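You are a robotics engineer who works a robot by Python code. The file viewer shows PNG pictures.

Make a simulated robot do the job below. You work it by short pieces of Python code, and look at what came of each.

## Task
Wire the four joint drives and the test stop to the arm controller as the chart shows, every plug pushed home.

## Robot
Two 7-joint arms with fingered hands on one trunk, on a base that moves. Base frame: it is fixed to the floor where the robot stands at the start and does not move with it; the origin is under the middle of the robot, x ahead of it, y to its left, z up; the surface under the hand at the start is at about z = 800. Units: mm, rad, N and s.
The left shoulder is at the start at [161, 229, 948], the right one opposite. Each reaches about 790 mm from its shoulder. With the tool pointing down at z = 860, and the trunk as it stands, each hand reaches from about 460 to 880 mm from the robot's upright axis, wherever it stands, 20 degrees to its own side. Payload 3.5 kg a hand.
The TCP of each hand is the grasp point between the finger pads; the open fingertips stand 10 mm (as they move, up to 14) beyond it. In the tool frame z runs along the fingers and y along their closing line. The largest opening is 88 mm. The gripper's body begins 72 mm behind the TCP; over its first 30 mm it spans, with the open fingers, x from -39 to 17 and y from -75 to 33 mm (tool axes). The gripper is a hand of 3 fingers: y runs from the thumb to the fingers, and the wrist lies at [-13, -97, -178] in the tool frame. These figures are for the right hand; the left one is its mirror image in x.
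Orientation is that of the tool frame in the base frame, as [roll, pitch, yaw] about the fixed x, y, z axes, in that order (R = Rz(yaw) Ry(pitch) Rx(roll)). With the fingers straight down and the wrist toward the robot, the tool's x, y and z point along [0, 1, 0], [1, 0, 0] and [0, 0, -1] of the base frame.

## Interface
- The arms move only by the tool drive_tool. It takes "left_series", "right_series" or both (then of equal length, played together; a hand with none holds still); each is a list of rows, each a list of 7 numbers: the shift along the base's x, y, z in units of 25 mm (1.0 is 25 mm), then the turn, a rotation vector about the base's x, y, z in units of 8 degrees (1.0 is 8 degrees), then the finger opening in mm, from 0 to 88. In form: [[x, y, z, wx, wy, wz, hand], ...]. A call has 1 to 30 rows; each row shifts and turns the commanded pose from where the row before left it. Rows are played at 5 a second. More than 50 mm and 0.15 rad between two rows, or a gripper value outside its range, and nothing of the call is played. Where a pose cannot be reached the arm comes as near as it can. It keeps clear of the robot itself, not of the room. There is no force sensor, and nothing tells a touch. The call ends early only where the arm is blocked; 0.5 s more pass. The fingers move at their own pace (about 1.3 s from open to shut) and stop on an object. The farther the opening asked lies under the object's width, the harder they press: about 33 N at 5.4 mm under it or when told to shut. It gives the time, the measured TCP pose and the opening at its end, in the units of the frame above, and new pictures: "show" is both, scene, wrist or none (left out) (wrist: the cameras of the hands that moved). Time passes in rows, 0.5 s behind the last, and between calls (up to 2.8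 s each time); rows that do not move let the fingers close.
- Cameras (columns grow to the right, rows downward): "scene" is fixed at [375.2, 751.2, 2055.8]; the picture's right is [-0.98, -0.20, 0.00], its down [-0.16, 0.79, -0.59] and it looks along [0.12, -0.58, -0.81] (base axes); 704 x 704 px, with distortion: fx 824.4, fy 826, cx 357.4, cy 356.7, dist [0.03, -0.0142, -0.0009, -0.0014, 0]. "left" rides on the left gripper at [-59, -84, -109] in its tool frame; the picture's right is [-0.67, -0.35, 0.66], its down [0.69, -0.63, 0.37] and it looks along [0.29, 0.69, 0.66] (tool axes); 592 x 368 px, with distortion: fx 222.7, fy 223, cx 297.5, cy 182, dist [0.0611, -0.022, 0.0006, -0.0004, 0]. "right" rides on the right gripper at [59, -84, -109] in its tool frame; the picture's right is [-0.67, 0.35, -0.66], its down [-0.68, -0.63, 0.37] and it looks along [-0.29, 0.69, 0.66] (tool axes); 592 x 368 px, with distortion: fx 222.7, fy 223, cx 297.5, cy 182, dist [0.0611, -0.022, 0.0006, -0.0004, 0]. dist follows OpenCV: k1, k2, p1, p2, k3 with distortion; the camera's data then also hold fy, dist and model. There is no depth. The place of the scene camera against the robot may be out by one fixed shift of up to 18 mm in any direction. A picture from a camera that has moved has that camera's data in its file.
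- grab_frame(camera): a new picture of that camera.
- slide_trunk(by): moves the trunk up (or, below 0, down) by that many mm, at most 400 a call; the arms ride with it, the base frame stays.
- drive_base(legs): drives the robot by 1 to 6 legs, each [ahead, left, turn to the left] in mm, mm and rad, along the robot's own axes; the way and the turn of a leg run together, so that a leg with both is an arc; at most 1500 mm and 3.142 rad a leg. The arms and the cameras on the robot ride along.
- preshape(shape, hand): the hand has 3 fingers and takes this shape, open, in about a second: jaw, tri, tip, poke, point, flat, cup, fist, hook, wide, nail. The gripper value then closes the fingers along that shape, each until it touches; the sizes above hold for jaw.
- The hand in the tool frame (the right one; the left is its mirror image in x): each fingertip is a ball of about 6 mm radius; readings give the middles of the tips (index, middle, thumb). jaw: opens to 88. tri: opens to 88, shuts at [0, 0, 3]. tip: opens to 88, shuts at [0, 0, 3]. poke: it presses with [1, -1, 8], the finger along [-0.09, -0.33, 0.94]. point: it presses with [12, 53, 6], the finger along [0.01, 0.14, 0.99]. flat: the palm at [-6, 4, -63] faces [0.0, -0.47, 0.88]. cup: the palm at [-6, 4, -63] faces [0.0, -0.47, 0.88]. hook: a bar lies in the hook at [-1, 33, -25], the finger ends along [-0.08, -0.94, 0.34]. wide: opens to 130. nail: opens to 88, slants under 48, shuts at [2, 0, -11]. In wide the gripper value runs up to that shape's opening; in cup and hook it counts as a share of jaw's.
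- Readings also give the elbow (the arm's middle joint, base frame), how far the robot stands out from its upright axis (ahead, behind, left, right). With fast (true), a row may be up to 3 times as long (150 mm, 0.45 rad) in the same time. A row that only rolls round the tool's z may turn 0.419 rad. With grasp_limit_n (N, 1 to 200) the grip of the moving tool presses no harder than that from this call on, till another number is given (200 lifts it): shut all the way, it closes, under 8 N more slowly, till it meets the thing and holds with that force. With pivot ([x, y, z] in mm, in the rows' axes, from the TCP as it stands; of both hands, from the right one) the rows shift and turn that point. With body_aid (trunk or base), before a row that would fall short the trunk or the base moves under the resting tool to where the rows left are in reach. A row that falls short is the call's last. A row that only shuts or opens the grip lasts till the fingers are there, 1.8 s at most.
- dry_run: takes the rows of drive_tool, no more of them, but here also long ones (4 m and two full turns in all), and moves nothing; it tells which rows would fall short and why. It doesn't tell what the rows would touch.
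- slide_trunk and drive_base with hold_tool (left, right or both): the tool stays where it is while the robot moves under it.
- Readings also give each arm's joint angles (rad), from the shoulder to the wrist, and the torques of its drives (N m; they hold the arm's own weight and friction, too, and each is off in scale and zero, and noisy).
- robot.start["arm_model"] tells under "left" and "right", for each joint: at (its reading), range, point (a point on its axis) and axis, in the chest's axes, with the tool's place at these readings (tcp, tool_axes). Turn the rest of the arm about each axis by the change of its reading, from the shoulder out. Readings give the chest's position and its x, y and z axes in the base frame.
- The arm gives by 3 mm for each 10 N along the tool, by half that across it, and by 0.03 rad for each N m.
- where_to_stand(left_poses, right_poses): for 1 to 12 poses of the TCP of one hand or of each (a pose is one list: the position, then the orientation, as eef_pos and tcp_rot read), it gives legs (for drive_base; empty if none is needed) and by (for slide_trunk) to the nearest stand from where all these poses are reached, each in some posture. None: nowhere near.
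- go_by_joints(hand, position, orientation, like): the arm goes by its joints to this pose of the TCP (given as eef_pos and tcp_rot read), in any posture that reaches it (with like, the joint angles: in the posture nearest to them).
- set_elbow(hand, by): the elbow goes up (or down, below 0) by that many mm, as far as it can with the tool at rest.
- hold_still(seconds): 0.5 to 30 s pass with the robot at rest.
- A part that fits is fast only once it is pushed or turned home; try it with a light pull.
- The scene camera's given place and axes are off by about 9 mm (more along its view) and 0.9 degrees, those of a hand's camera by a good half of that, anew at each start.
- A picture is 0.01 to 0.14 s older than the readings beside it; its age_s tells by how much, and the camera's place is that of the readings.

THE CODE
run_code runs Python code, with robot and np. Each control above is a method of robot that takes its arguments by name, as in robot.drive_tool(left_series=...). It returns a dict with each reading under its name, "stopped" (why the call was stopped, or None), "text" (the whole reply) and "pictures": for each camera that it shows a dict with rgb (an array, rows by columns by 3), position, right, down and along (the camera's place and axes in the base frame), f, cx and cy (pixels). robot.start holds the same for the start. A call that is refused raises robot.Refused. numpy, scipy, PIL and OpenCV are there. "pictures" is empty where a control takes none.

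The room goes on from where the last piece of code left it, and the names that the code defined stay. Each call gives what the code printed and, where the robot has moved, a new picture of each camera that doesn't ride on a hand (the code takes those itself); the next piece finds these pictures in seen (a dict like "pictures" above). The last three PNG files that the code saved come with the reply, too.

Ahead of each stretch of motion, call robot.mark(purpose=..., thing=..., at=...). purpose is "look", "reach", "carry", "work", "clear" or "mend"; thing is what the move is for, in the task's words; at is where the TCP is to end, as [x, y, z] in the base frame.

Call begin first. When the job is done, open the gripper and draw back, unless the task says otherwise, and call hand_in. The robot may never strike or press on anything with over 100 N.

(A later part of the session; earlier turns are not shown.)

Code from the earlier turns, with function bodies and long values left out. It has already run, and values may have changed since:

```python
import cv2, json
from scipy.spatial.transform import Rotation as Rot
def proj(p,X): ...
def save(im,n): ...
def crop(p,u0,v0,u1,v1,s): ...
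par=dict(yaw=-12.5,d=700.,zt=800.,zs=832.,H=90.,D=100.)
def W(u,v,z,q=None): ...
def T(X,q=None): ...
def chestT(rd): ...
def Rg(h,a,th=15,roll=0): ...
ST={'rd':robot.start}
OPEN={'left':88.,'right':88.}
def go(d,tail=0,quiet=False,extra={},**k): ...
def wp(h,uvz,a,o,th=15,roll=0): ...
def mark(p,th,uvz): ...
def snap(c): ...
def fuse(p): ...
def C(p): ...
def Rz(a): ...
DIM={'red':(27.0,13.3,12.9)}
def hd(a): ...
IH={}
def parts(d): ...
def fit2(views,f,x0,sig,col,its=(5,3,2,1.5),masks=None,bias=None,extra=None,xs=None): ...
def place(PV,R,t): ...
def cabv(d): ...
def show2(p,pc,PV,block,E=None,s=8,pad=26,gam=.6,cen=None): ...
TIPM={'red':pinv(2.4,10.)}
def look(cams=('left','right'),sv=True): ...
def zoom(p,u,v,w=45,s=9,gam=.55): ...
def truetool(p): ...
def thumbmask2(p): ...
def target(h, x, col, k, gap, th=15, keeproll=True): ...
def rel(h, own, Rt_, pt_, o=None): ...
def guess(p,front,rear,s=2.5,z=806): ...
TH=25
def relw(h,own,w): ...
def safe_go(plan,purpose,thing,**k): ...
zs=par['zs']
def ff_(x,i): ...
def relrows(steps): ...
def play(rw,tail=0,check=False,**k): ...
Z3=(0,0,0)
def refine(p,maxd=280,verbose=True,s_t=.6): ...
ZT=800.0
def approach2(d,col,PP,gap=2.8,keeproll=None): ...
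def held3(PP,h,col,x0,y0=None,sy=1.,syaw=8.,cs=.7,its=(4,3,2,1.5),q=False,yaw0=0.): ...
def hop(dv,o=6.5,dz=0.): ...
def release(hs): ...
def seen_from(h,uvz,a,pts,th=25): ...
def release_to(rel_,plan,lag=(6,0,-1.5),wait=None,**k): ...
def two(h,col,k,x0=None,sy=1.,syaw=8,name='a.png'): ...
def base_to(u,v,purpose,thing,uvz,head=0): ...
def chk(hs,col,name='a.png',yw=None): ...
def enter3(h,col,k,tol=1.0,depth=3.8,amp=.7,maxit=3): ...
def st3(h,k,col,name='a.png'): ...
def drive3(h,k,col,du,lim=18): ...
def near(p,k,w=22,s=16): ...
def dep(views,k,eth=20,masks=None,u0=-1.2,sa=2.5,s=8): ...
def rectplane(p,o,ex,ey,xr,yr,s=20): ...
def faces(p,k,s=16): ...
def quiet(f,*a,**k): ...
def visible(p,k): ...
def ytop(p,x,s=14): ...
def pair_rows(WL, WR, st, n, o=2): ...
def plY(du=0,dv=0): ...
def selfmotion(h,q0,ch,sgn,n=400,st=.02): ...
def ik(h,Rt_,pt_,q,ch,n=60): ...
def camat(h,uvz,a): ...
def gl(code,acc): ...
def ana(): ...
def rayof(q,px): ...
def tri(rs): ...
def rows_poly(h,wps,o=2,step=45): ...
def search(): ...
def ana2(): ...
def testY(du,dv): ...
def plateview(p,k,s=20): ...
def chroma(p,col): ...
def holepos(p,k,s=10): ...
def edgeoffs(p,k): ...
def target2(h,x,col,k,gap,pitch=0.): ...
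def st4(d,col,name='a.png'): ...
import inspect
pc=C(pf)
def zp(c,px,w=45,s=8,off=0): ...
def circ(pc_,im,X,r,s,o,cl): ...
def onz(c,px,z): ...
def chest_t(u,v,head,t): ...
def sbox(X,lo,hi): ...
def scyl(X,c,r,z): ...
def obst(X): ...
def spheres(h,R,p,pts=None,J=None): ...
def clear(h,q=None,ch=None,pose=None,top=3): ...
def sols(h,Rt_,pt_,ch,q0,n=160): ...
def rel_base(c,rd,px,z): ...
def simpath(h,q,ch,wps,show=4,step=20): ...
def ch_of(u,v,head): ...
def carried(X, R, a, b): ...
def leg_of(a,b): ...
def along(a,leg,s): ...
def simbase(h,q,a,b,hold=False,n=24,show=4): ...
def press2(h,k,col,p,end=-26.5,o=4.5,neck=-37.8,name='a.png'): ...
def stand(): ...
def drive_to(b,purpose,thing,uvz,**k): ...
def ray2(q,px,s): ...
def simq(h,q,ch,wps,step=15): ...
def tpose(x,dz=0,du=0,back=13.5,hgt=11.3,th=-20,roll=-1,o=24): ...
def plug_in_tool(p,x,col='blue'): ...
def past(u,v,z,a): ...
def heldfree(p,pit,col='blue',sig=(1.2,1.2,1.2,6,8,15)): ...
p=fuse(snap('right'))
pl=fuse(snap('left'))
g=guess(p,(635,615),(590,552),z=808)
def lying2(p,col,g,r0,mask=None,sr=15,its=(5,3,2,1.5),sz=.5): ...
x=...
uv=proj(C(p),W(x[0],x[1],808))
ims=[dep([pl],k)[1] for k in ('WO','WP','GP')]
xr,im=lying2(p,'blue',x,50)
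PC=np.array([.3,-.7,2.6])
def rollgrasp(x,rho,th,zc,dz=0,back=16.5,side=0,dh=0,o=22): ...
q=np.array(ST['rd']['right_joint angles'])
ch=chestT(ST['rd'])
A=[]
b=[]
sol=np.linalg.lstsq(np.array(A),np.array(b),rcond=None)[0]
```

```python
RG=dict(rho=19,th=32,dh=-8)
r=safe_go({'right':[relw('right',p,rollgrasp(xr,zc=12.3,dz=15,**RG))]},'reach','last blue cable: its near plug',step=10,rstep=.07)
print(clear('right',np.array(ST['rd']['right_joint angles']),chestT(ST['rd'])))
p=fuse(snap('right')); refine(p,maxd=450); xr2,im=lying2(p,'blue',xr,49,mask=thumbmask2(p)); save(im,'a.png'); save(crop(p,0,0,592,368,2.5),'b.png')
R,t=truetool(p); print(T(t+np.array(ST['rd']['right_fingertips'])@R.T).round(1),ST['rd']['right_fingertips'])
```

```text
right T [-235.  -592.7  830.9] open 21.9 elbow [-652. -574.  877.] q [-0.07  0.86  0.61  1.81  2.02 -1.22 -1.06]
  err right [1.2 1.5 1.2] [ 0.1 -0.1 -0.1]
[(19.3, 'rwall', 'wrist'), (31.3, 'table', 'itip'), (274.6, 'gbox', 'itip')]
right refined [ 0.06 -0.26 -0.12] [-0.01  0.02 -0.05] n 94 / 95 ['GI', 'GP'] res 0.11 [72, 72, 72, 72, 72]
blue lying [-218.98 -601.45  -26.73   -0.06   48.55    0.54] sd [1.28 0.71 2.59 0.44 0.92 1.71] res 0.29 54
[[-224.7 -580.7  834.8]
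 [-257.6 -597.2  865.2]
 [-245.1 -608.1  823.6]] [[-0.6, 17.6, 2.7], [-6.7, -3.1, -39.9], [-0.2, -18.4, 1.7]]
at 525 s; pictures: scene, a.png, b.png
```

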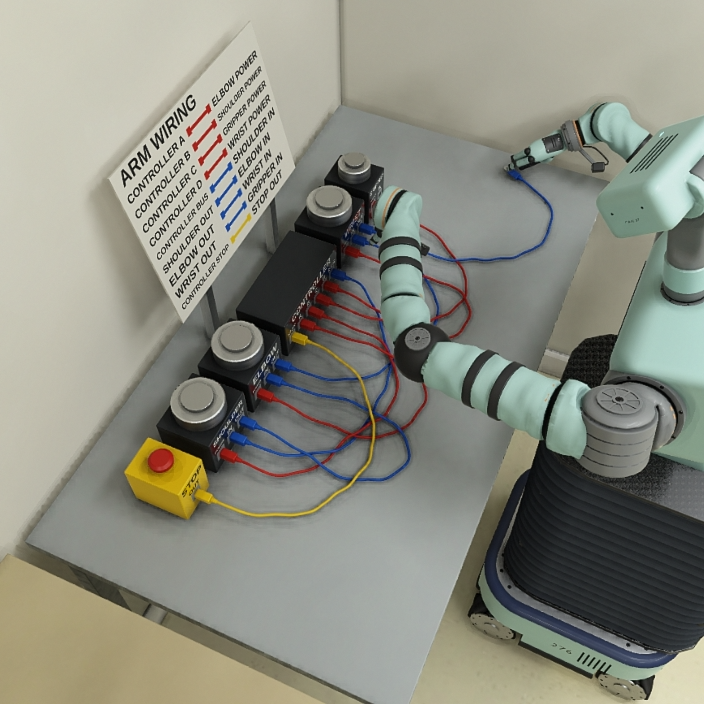

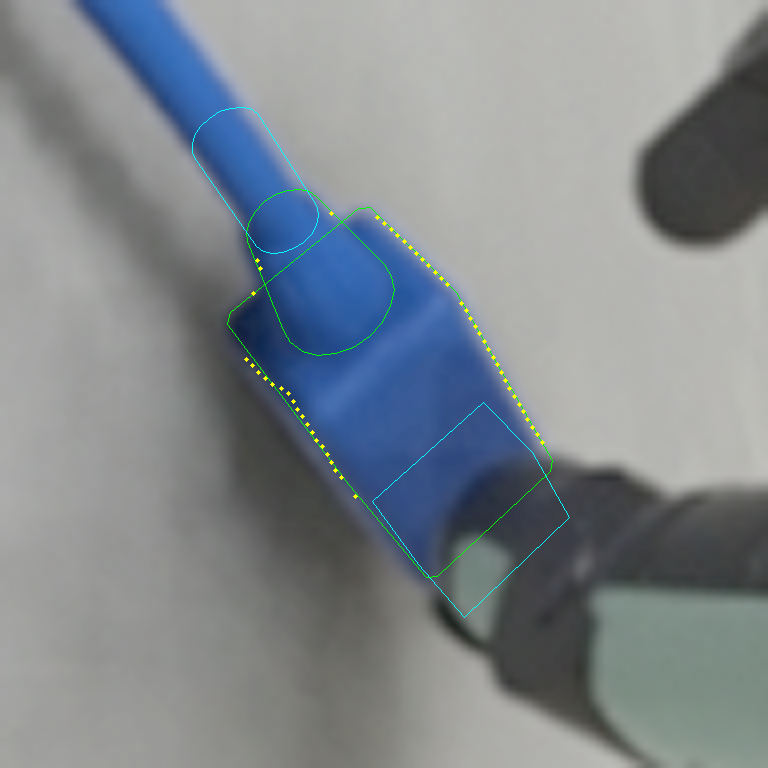

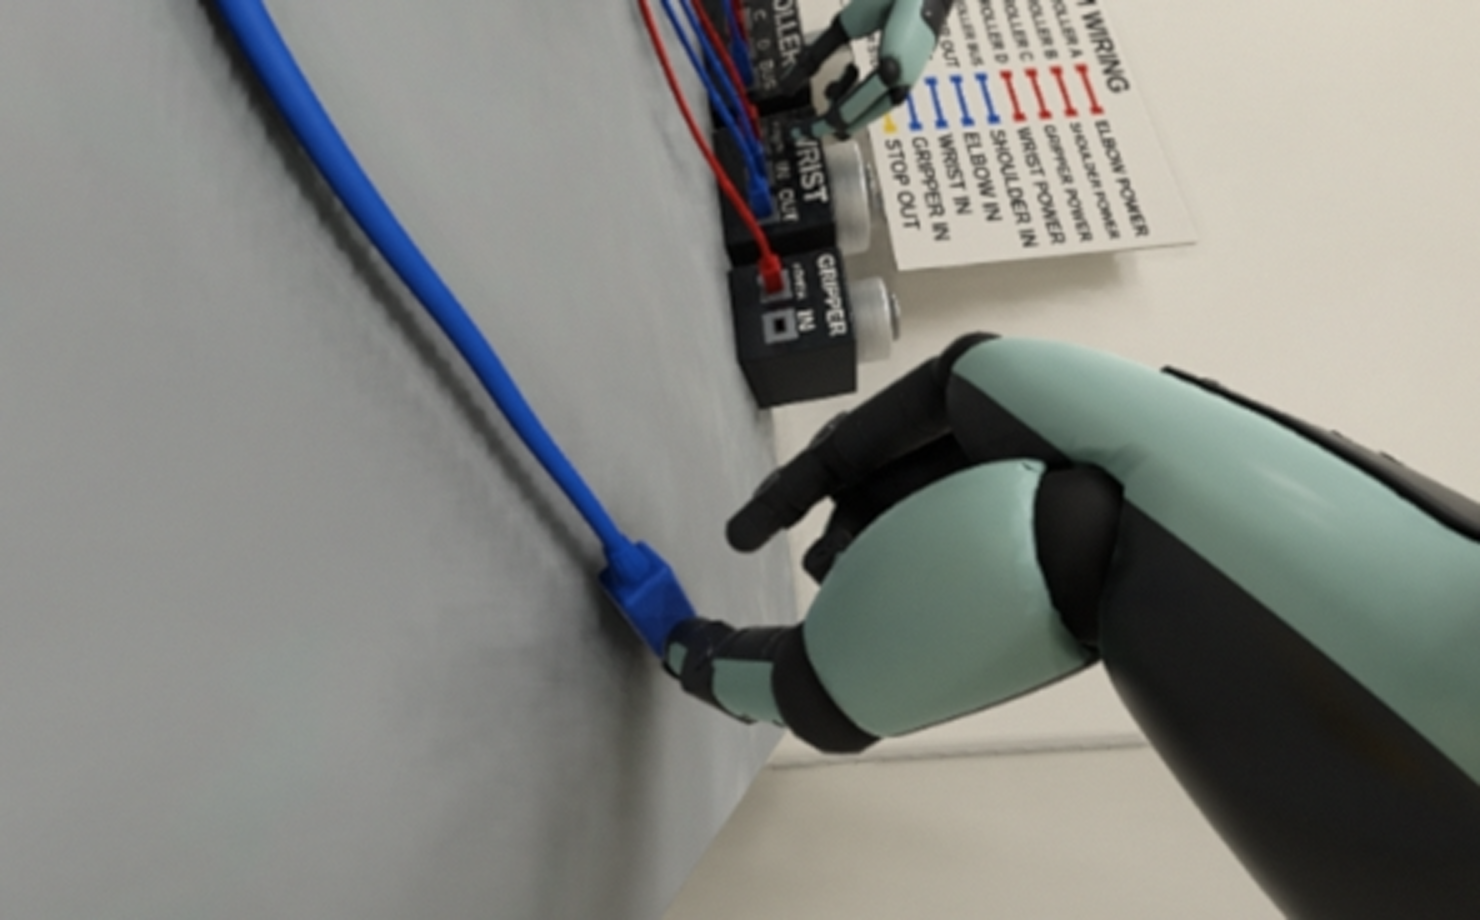

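```python
xr[:3]=[-221.2,-601.4,-27]
r=go({'right':[relw('right',p,rollgrasp(xr,zc=12.2,**RG))]},step=6)
p=fuse(snap('right')); refine(p,maxd=450); xr2,im=lying2(p,'blue',xr,49,mask=thumbmask2(p)); save(im,'a.png')
def tips_rel(p,x):
    R,t=truetool(p); X=T(t+np.array(p['rd']['right_fingertips'])@R.T)[[0,2]]; a=np.radians(x[2]); dd=X-[x[0],x[1],800]
    return np.c_[dd[:,0]*np.cos(a)+dd[:,1]*np.sin(a),-dd[:,0]*np.sin(a)+dd[:,1]*np.cos(a),dd[:,2]].round(1)
print(tips_rel(p,xr),tips_rel(p,xr2))
```

```text
right T [-237.1 -593.5  815.5] open 22.0 elbow [-653. -566.  870.] q [-0.06  0.82  0.6   1.8   2.   -1.21 -1.1 ]
  err right [-1.4 -1.   0.8] [ 0.2 -0.2 -0.1]
right refined [-0.04  0.01  0.02] [-0.   -0.    0.01] n 95 / 96 ['GI', 'GP'] res 0.11 [75, 75, 75, 75, 75]
blue lying [-213.7  -599.86  -29.6    -0.21   57.68   -3.05] sd [1.81 1.01 3.71 0.46 1.11 1.74] res 0.29 49
[[-14.4  16.3  18.5]
 [-18.6 -16.1   7.6]] [[-20.9  10.6  18.5]
 [-23.6 -22.    7.6]]
at 527 s; pictures: scene, a.png
```

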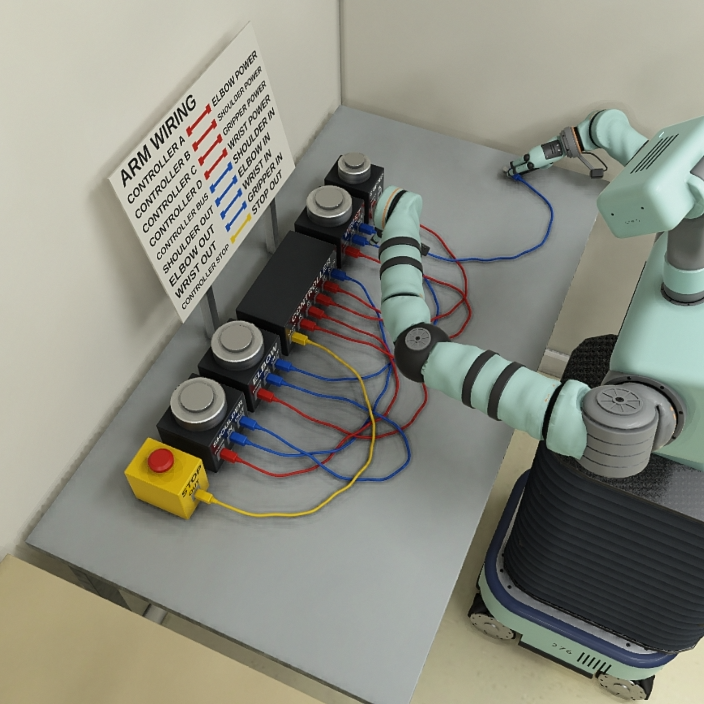

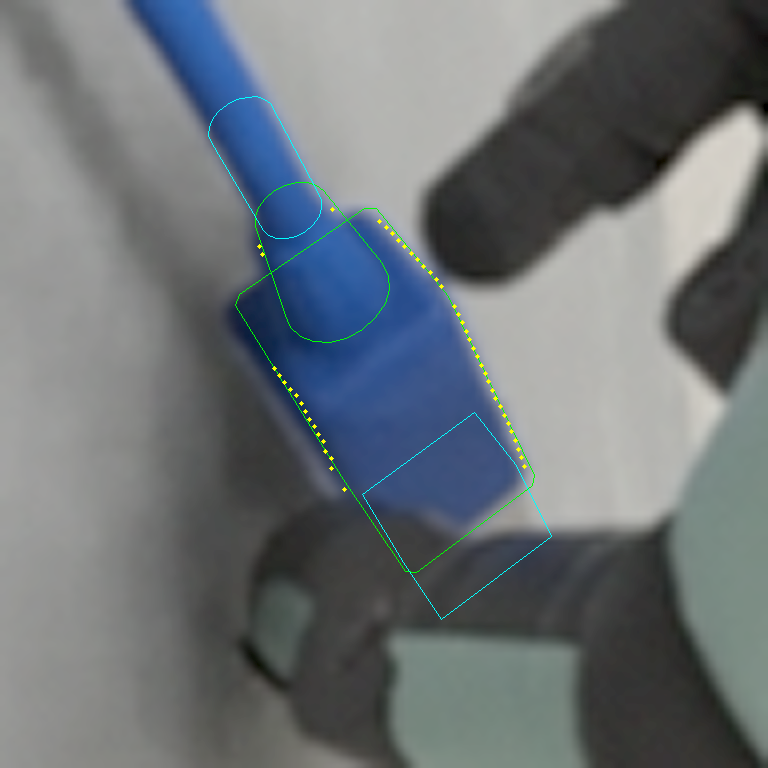

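```python
def overlay(p,x,col='blue',s=12,w=32):
    dd=DIM[col]; R=Rz(x[2]+par['yaw'])@Rot.from_euler('xy',x[4:6],degrees=True).as_matrix(); r_=np.radians(x[4]); hz=(dd[2]/2-.4)*abs(np.cos(r_))+(dd[1]/2-.4)*abs(np.sin(r_))+.4; t=W(x[0],x[1],ZT+hz+x[3])
    c=proj(C(p),t-R[:,0]*18); u0,v0=int(c[0]-w),int(c[1]-w); im=zoom(p,c[0],c[1],w,s)
    Vx=np.array([[a,b*dd[1]/2,c_*dd[2]/2] for a in (0,-dd[0]) for b in (-1,1) for c_ in (-1,1)]); uv=(proj(C(p),t+Vx@R.T)-[u0,v0]+.5)*s
    for i in range(8):
        for j in range(i):
            if (Vx[i]!=Vx[j]).sum()==1: cv2.line(im,tuple(uv[i].astype(int)),tuple(uv[j].astype(int)),(0,255,0),1)
    return im
save(overlay(p,xr),'a.png'); print(xr)
```

```text
[-221.2  -601.4   -27.      0.08   48.93    1.28]
at 527 s; pictures: a.png
```

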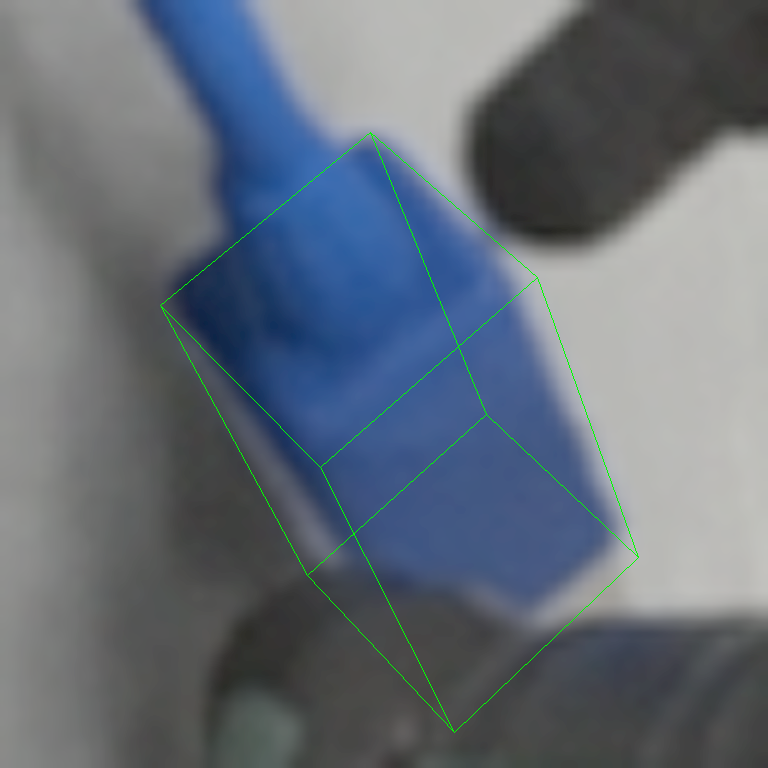

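```python
r=play({'right':relrows([((0,0,-1.3),Z3,OPEN['right'],1),((0,0,-1.0),Z3,2,1),(Z3,Z3,2,4)])},grasp_limit_n=6)
print(r['right_gripper_width'],r['right_fingertips'])
p=fuse(snap('right')); refine(p,maxd=450); uv=proj(C(p),W(-237,-593,808)); save(zoom(p,*uv,32,12),'a.png'); print(tips_rel(p,xr))
ims=[]
for r0 in (25,45):
    x3,im=lying2(p,'blue',xr,r0,mask=thumbmask2(p),sz=1.5); ims.append(overlay(p,x3))
save(np.hstack(ims),'b.png')
```

```text
13.2 [[1.5, 9.4, 2.3], [-7.1, -2.3, -46.3], [-0.7, -10.6, 0.6]]
right refined [-0.09  0.08 -0.12] [-0.02  0.03  0.03] n 90 / 90 ['GI', 'GP'] res 0.11 [70, 70, 70, 70, 70]
[[-17.    9.3  12.6]
 [-18.9 -10.4   8.6]]
blue lying [-222.84 -600.34  -23.89    0.05   21.04    1.48] sd [1.72 1.44 3.74 0.63 1.81 1.5 ] res 0.17 30
blue lying [-222.   -599.62  -22.44   -0.36   22.09    1.97] sd [1.77 1.4  3.61 0.59 1.77 1.5 ] res 0.18 32
at 528 s; pictures: scene, a.png, b.png
```

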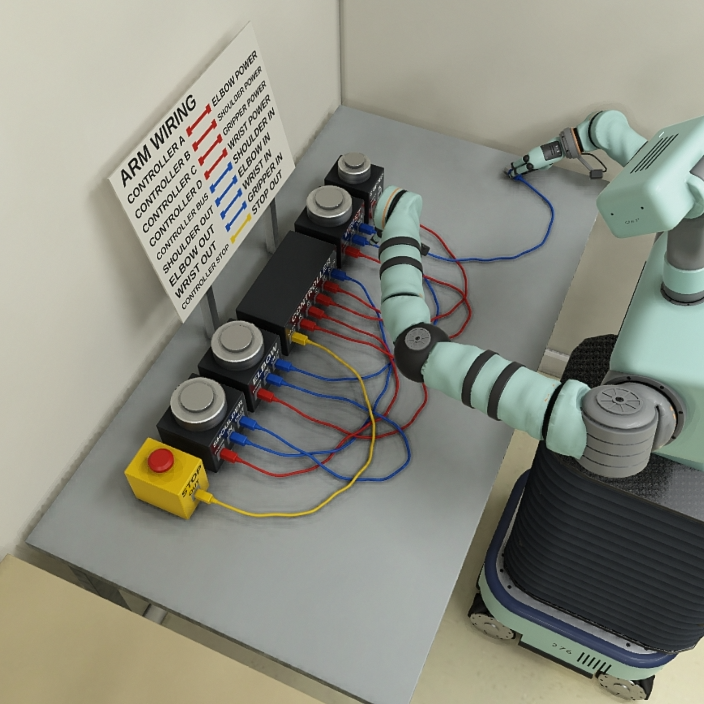

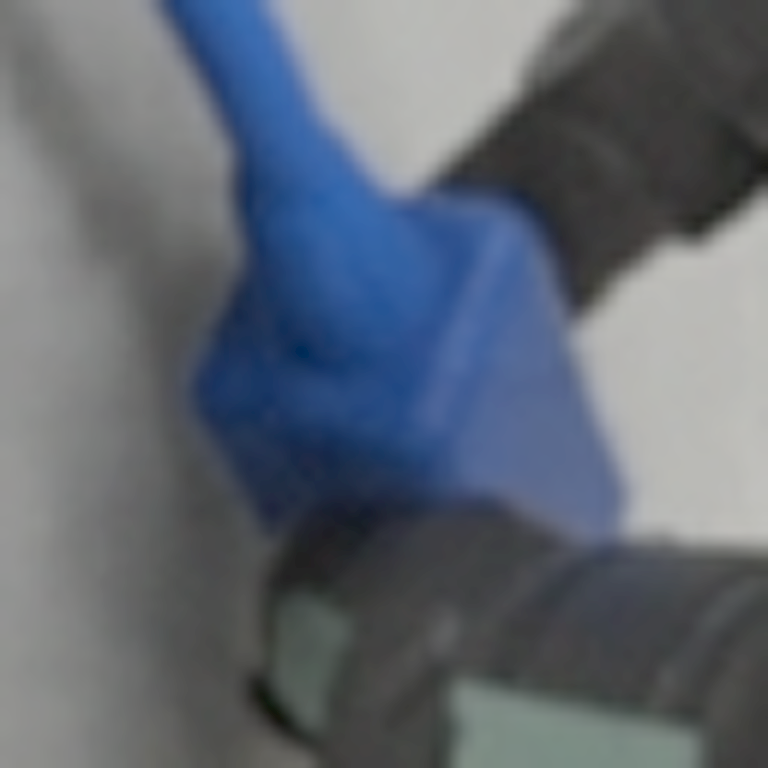

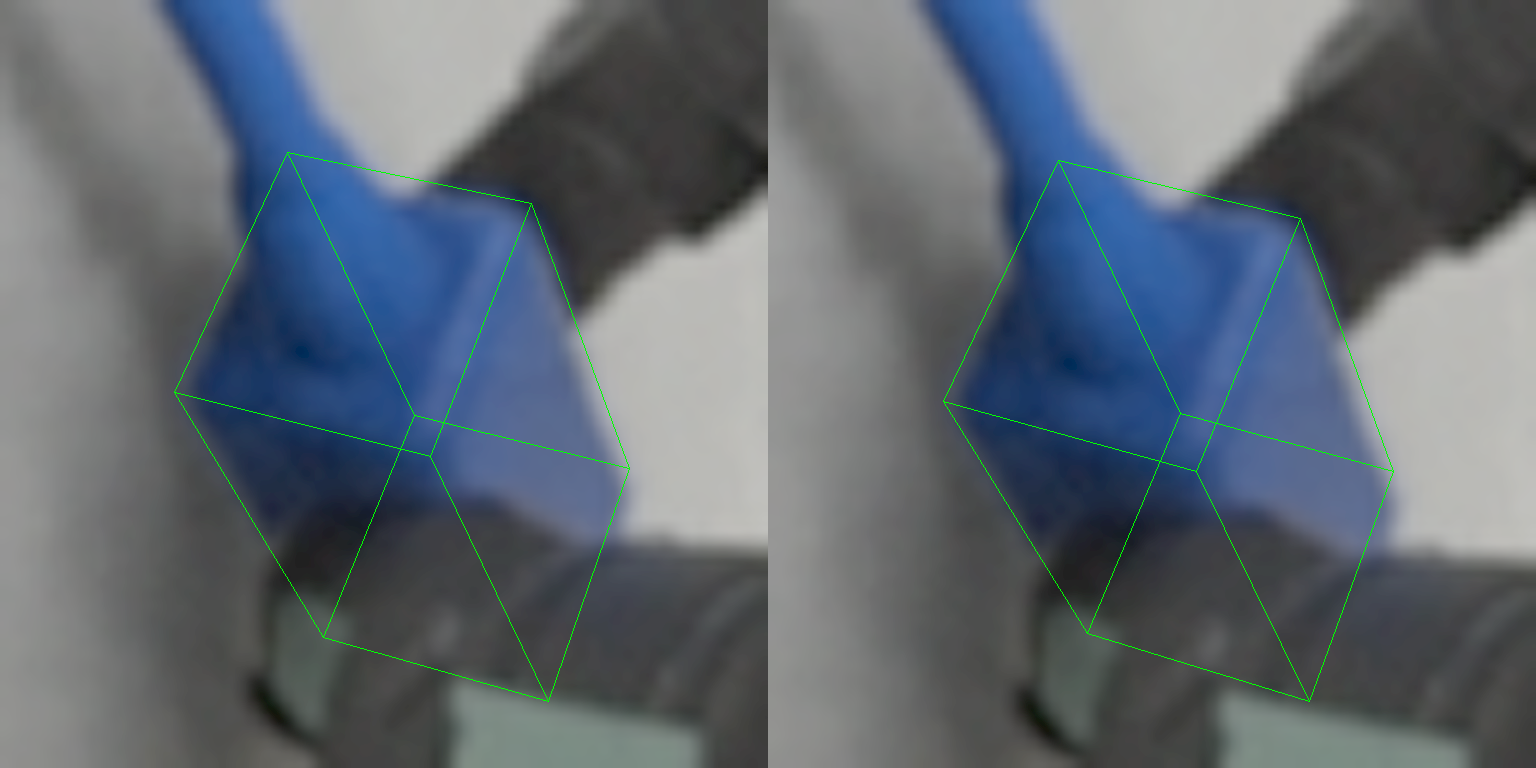

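```python
vG=par['v_GI']
WC=[wp('right',(-230,-583,836),hd(-33),2,31,12),wp('right',(-150,-490,856),hd(-16),2,29,2),wp('right',(-80,-410,850),hd(-4),2,28),wp('right',(-50,vG,zs+5),hd(-1),2,28)]
simq('right',np.array(ST['rd']['right_joint angles']),chestT(ST['rd']),WC)
r=safe_go({'right':WC},'carry','blue plug to gripper IN',step=28,extra={'grasp_limit_n':9})
print(r['right_fingertips'])
IH['right']=np.array([18.,0,-5.5,1,5,4]); e,ang,PP=two('right','blue','GI')
save(crop(PP['left'],0,0,592,368,2.5),'b.png'); save(crop(PP['right'],0,0,592,368,2.5),'c.png')
```

```text
q min [-0.06  0.87 -0.26  1.35  1.94 -1.54 -1.06] max [ 0.93  1.13  0.58  1.83  1.99 -1.22 -0.87] end [ 0.93  0.88 -0.26  1.35  1.94 -1.54 -1.03] el z 878.0 [-399. -529.  933.] (23.4, 'rwall', 'wrist')
right T [ -50.5 -391.4  839.2] open 9.5 elbow [-402. -533.  933.] q [ 0.92  0.9  -0.26  1.39  1.94 -1.53 -1.01]
  err right [-0.5  0.9 -1.1] [-0.3  0.1  0.3]
[[1.5, 9.4, 2.3], [-6.7, -2.1, -48.5], [-1.0, -11.2, 2.1]]
right held3 [16.03  0.92 -6.36  1.76  8.83  8.    0.01 -0.37 -0.05 -0.08  0.22] sd [0.45 0.57 0.47 1.4  0.85 1.09] res 0.29 [43, 21] | y -1.32 tip [ -23.62 -389.83  832.77] rpy [1.1 5.9 7.2]
    right GI tip [-23.62   2.41  -2.52] rpy [1.1 5.9 7.2] tcp [ -51.8 -392.   839.5]
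at 532 s; pictures: scene, a.png, b.png, c.png
```

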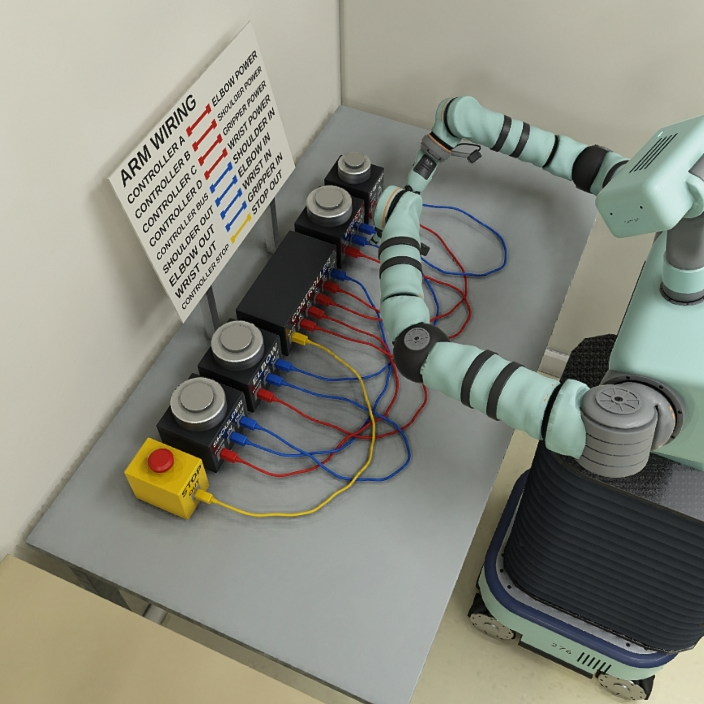

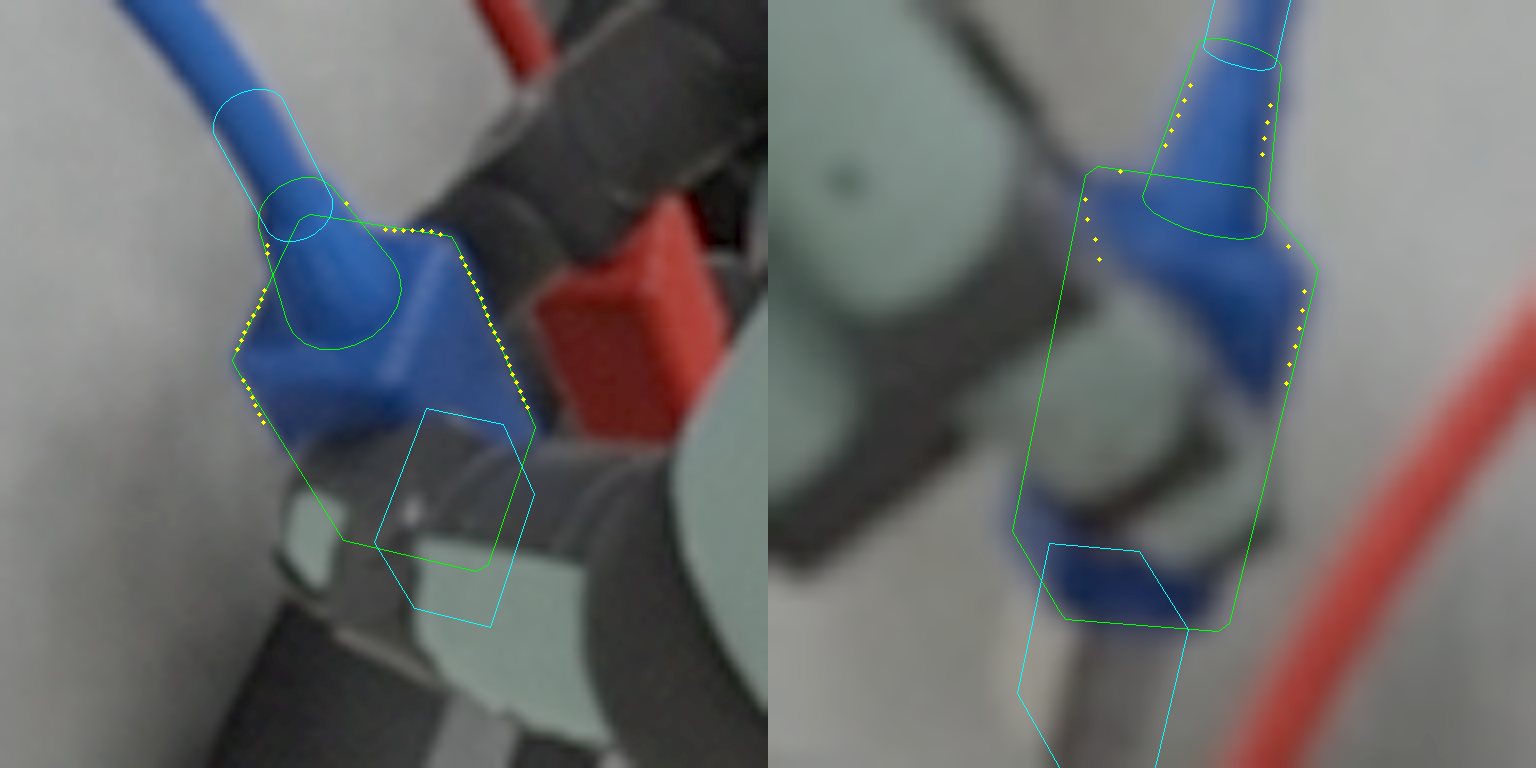

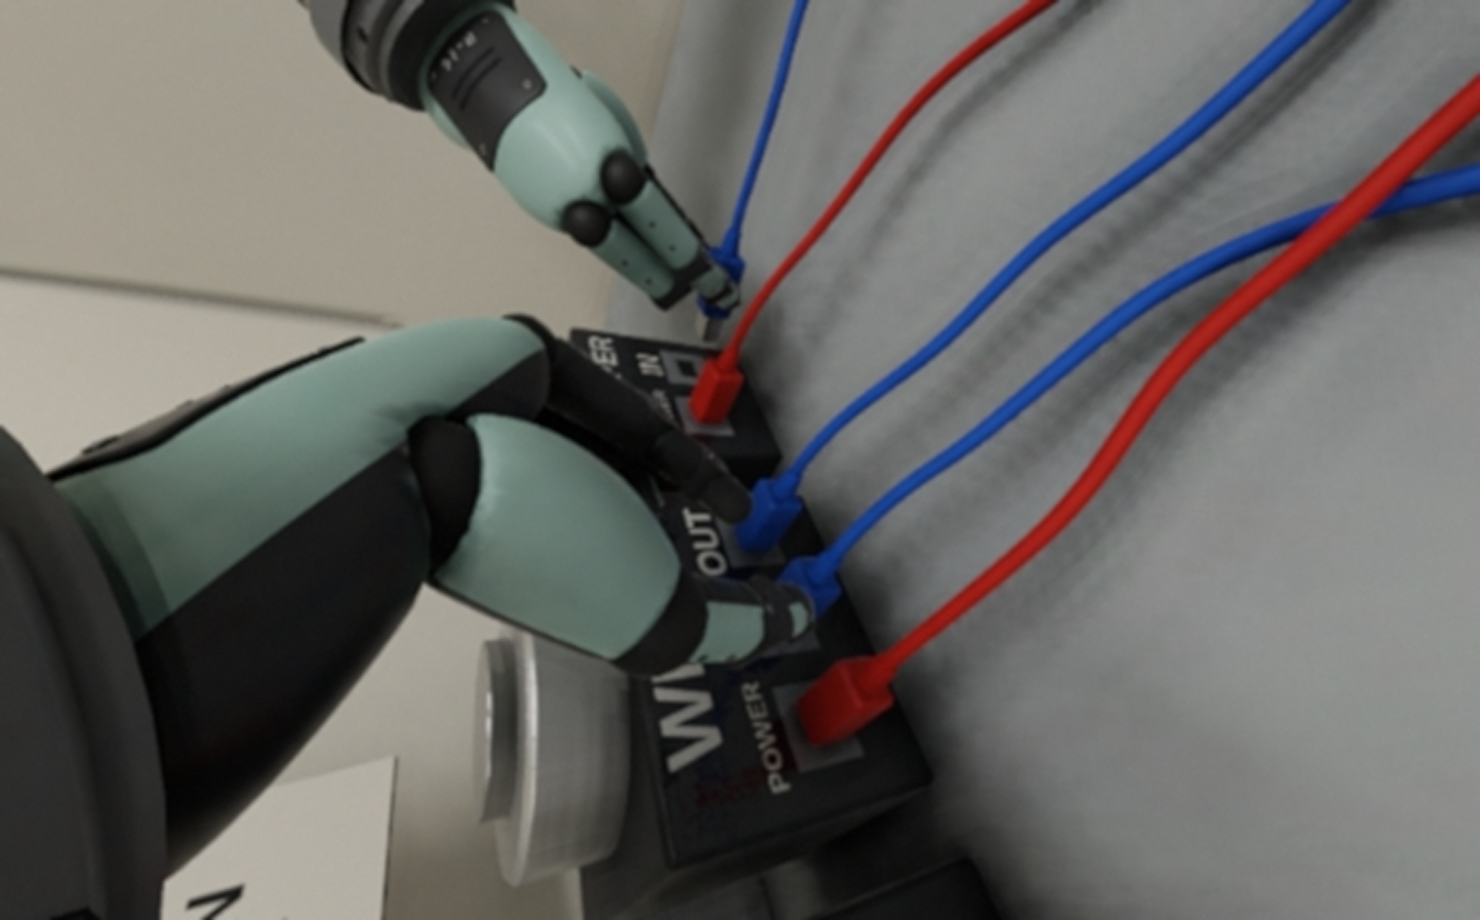

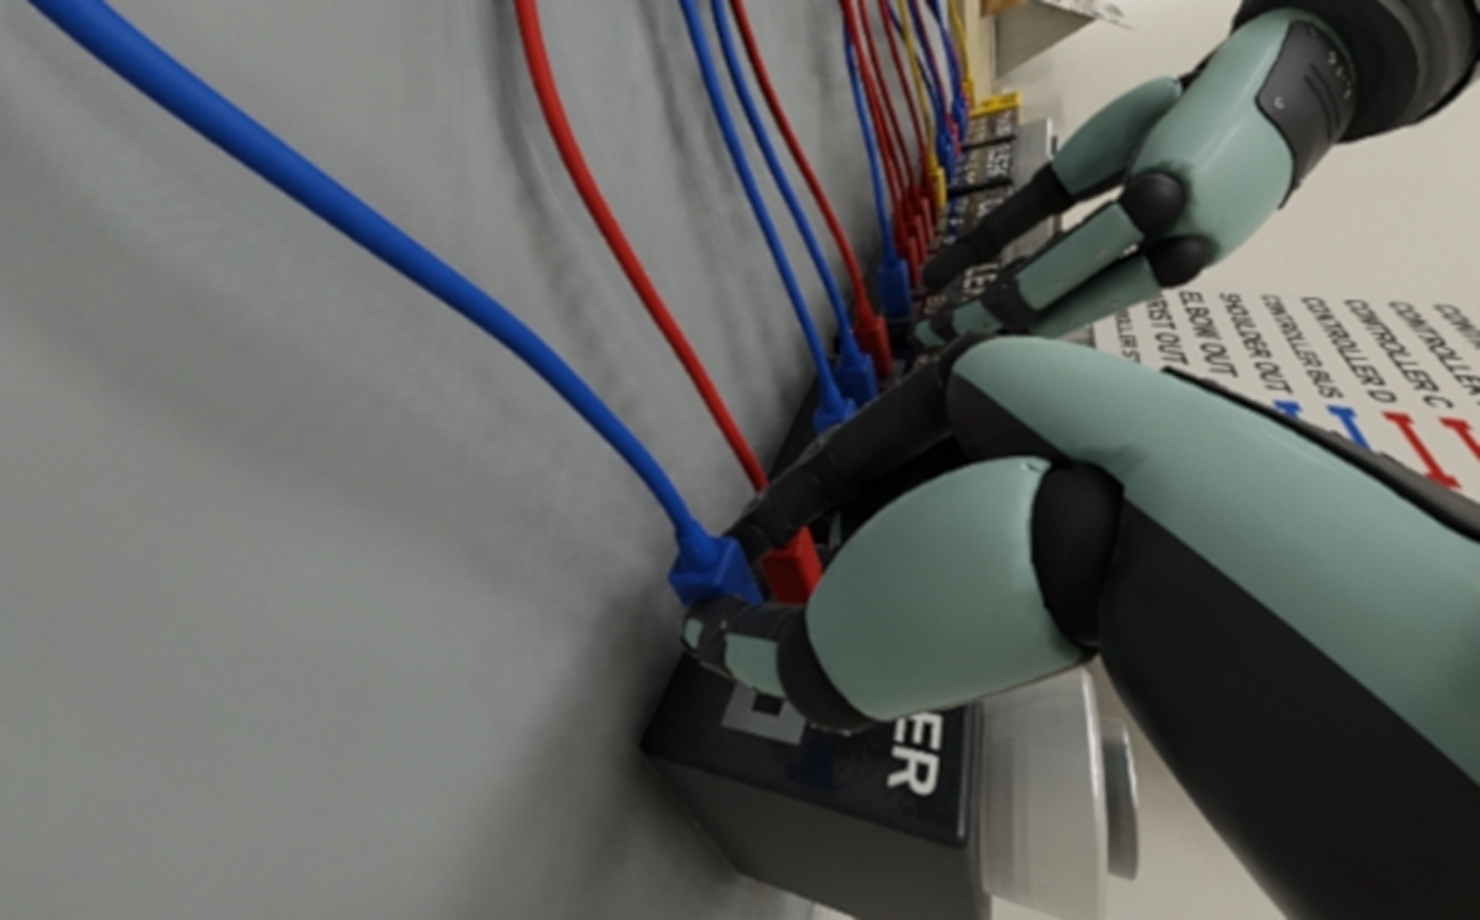

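```python
mark('work','blue plug into gripper IN',(-21,vG,840))
w=rel('right',PP['right'],*target('right',IH['right'],'blue','GI',4.5,th=TH,keeproll=False)); simq('right',np.array(ST['rd']['right_joint angles']),chestT(ST['rd']),[w])
approach2({'right':'GI'},'blue',PP,gap=4.5)
e,ang,PP=two('right','blue','GI',sy=1.,syaw=12)
save(crop(PP['right'],0,0,592,368,2.5),'c.png')
```

```text
q min [ 0.89  0.86 -0.26  1.4   1.74 -1.49 -1.01] max [ 0.91  0.89 -0.24  1.43  1.89 -1.37 -0.99] end [ 0.89  0.86 -0.24  1.43  1.74 -1.37 -0.99] el z 919.0 [-405. -527.  919.] (22.0, 'gbox', 'itip')
right held3 [15.63  0.89 -6.74  2.05  9.38  8.29  0.14 -0.38 -0.54 -0.26  0.29] sd [0.44 0.58 0.47 1.39 0.84 1.1 ] res 0.31 [43, 21] | y -1.37 tip [  -5.2  -393.69  835.34] rpy [0.4 0.8 0.1]
    right GI tip [-5.2  -1.45  0.05] rpy [0.4 0.8 0.1] tcp [ -33.6 -392.2  839.8]
at 533 s; pictures: scene, a.png, c.png
```

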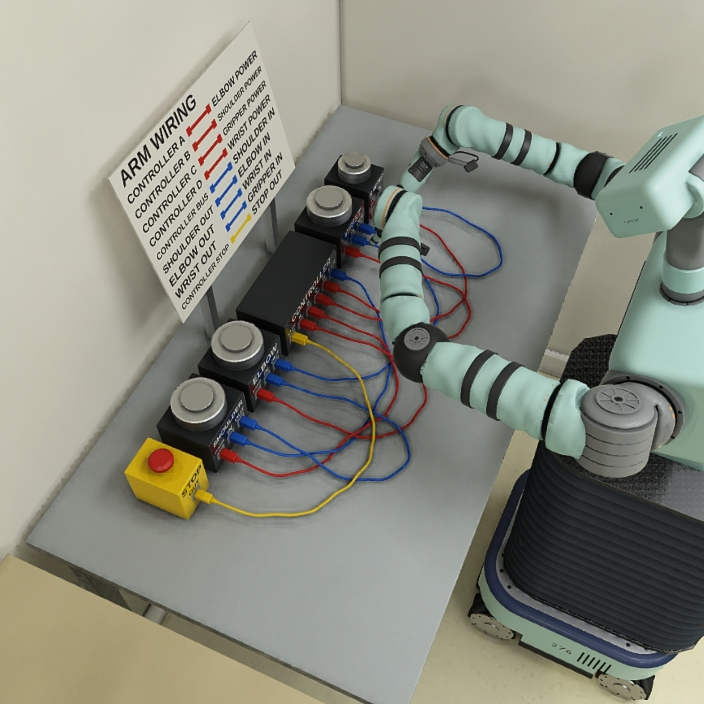

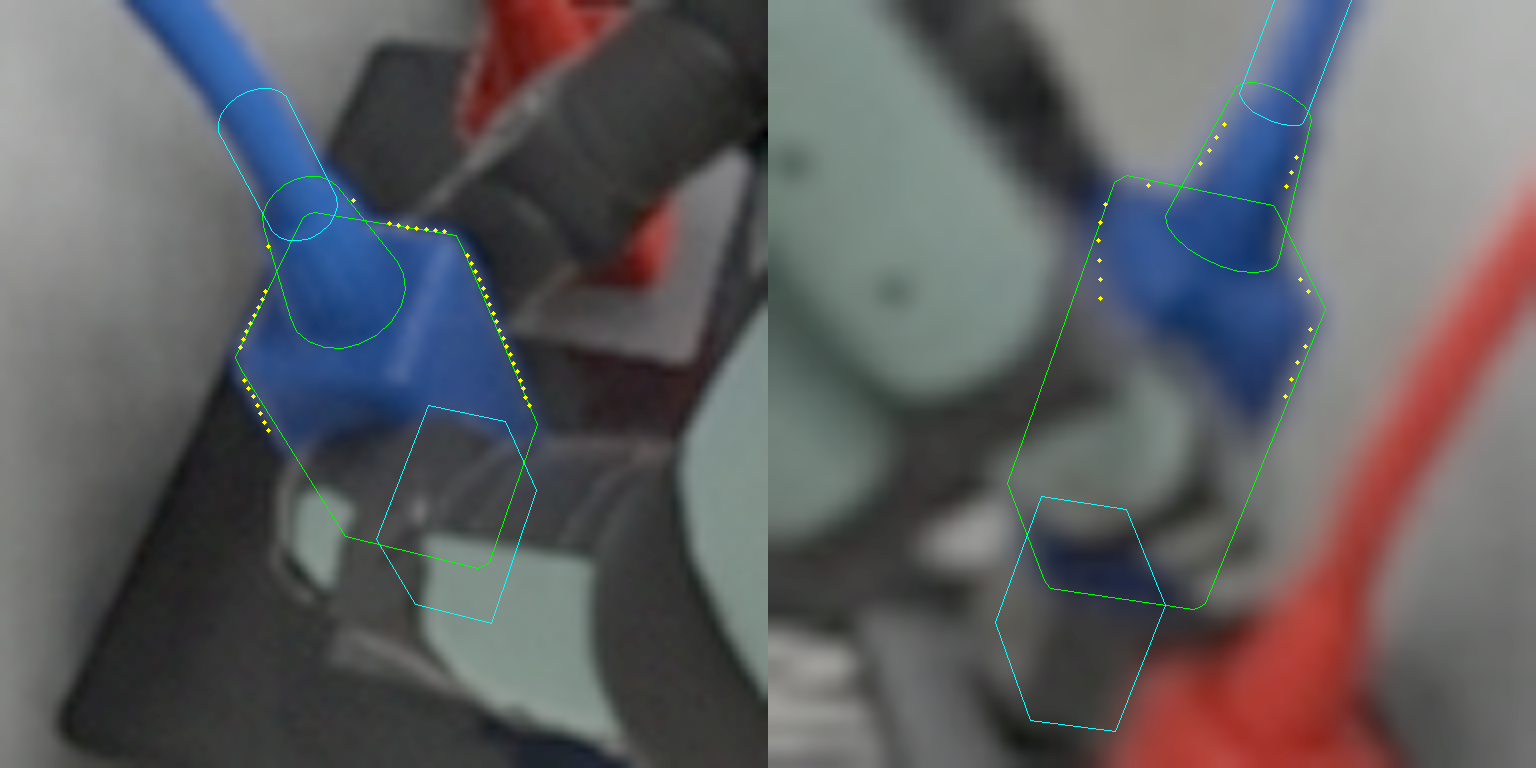

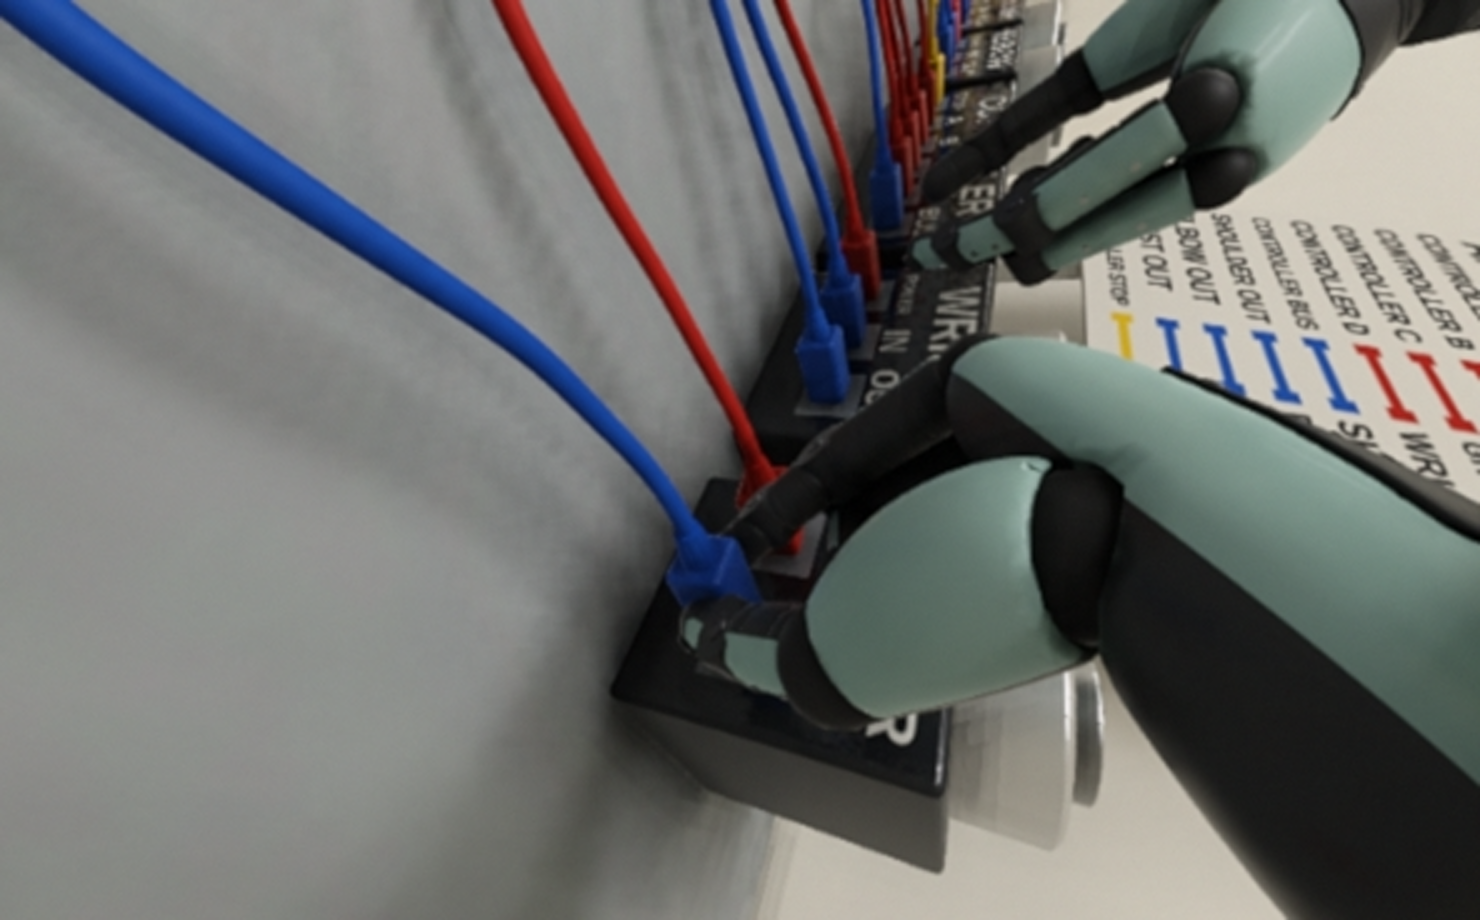

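```python
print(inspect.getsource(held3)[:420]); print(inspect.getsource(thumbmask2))
def idxmask(own,oth,r=8.):
    R,t=truetool(own); f0=np.array(own['rd'][own['cam']+'_fingertips'][0]); Pts=t+np.array([f0+(np.array([3,22,-28])-f0)*k for k in np.linspace(0,1,10)])@R.T
    c=C(oth); uv=proj(c,Pts); rr=r*c['f']/((Pts-c['position'])@c['along'])
    return lambda x: bool((np.linalg.norm(uv-x,axis=1)>rr).all())
src=inspect.getsource(held3).replace('def held3','def held4').replace('masks=[thumbmask2(own),None]','masks=[thumbmask2(own),idxmask(own,oth,7.)]'); exec(src)
for i in range(3):
    PP=look(sv=False)
    for c in PP: refine(PP[c],verbose=(i==0))
    x,tip,ang,im=held4(PP,'right','blue',IH['right'],sy=1.,syaw=15,its=(4,3,2,1.5)); print('    ',(tip-[0,vG,zs]).round(2))
save(im,'a.png')
im=np.hstack([zoom(PP['left'],*proj(C(PP['left']),W(-8,vG,zs)),22,16,gam=.4)]); save(im,'b.png')
```

```text
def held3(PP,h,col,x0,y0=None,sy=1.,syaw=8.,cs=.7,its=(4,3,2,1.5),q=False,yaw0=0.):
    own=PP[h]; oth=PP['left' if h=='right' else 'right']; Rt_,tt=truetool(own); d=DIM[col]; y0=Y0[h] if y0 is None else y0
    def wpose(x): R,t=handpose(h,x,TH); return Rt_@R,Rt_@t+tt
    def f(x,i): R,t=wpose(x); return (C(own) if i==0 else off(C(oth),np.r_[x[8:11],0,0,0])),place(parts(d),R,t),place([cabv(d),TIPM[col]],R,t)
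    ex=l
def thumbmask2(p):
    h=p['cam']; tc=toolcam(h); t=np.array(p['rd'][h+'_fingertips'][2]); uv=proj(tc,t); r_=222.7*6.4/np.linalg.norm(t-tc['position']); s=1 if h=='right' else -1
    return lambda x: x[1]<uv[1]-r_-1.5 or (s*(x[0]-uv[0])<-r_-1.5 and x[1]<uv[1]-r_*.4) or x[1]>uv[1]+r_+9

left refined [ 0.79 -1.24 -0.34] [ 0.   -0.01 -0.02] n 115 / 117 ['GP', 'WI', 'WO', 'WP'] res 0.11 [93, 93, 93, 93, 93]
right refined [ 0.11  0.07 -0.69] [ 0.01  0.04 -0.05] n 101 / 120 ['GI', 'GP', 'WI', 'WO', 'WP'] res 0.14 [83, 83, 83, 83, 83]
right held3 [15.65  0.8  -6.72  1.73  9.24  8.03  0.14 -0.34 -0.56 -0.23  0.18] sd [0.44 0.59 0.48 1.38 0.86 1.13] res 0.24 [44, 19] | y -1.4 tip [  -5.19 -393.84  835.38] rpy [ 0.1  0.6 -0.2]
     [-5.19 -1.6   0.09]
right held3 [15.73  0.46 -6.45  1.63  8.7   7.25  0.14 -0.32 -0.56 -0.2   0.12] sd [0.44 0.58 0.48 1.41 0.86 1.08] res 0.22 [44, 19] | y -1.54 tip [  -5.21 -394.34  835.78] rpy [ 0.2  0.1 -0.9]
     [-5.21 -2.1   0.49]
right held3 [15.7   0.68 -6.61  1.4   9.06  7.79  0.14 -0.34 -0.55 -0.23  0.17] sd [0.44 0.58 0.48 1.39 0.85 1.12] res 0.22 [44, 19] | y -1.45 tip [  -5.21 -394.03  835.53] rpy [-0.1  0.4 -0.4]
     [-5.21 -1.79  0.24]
at 533 s; pictures: a.png, b.png
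```

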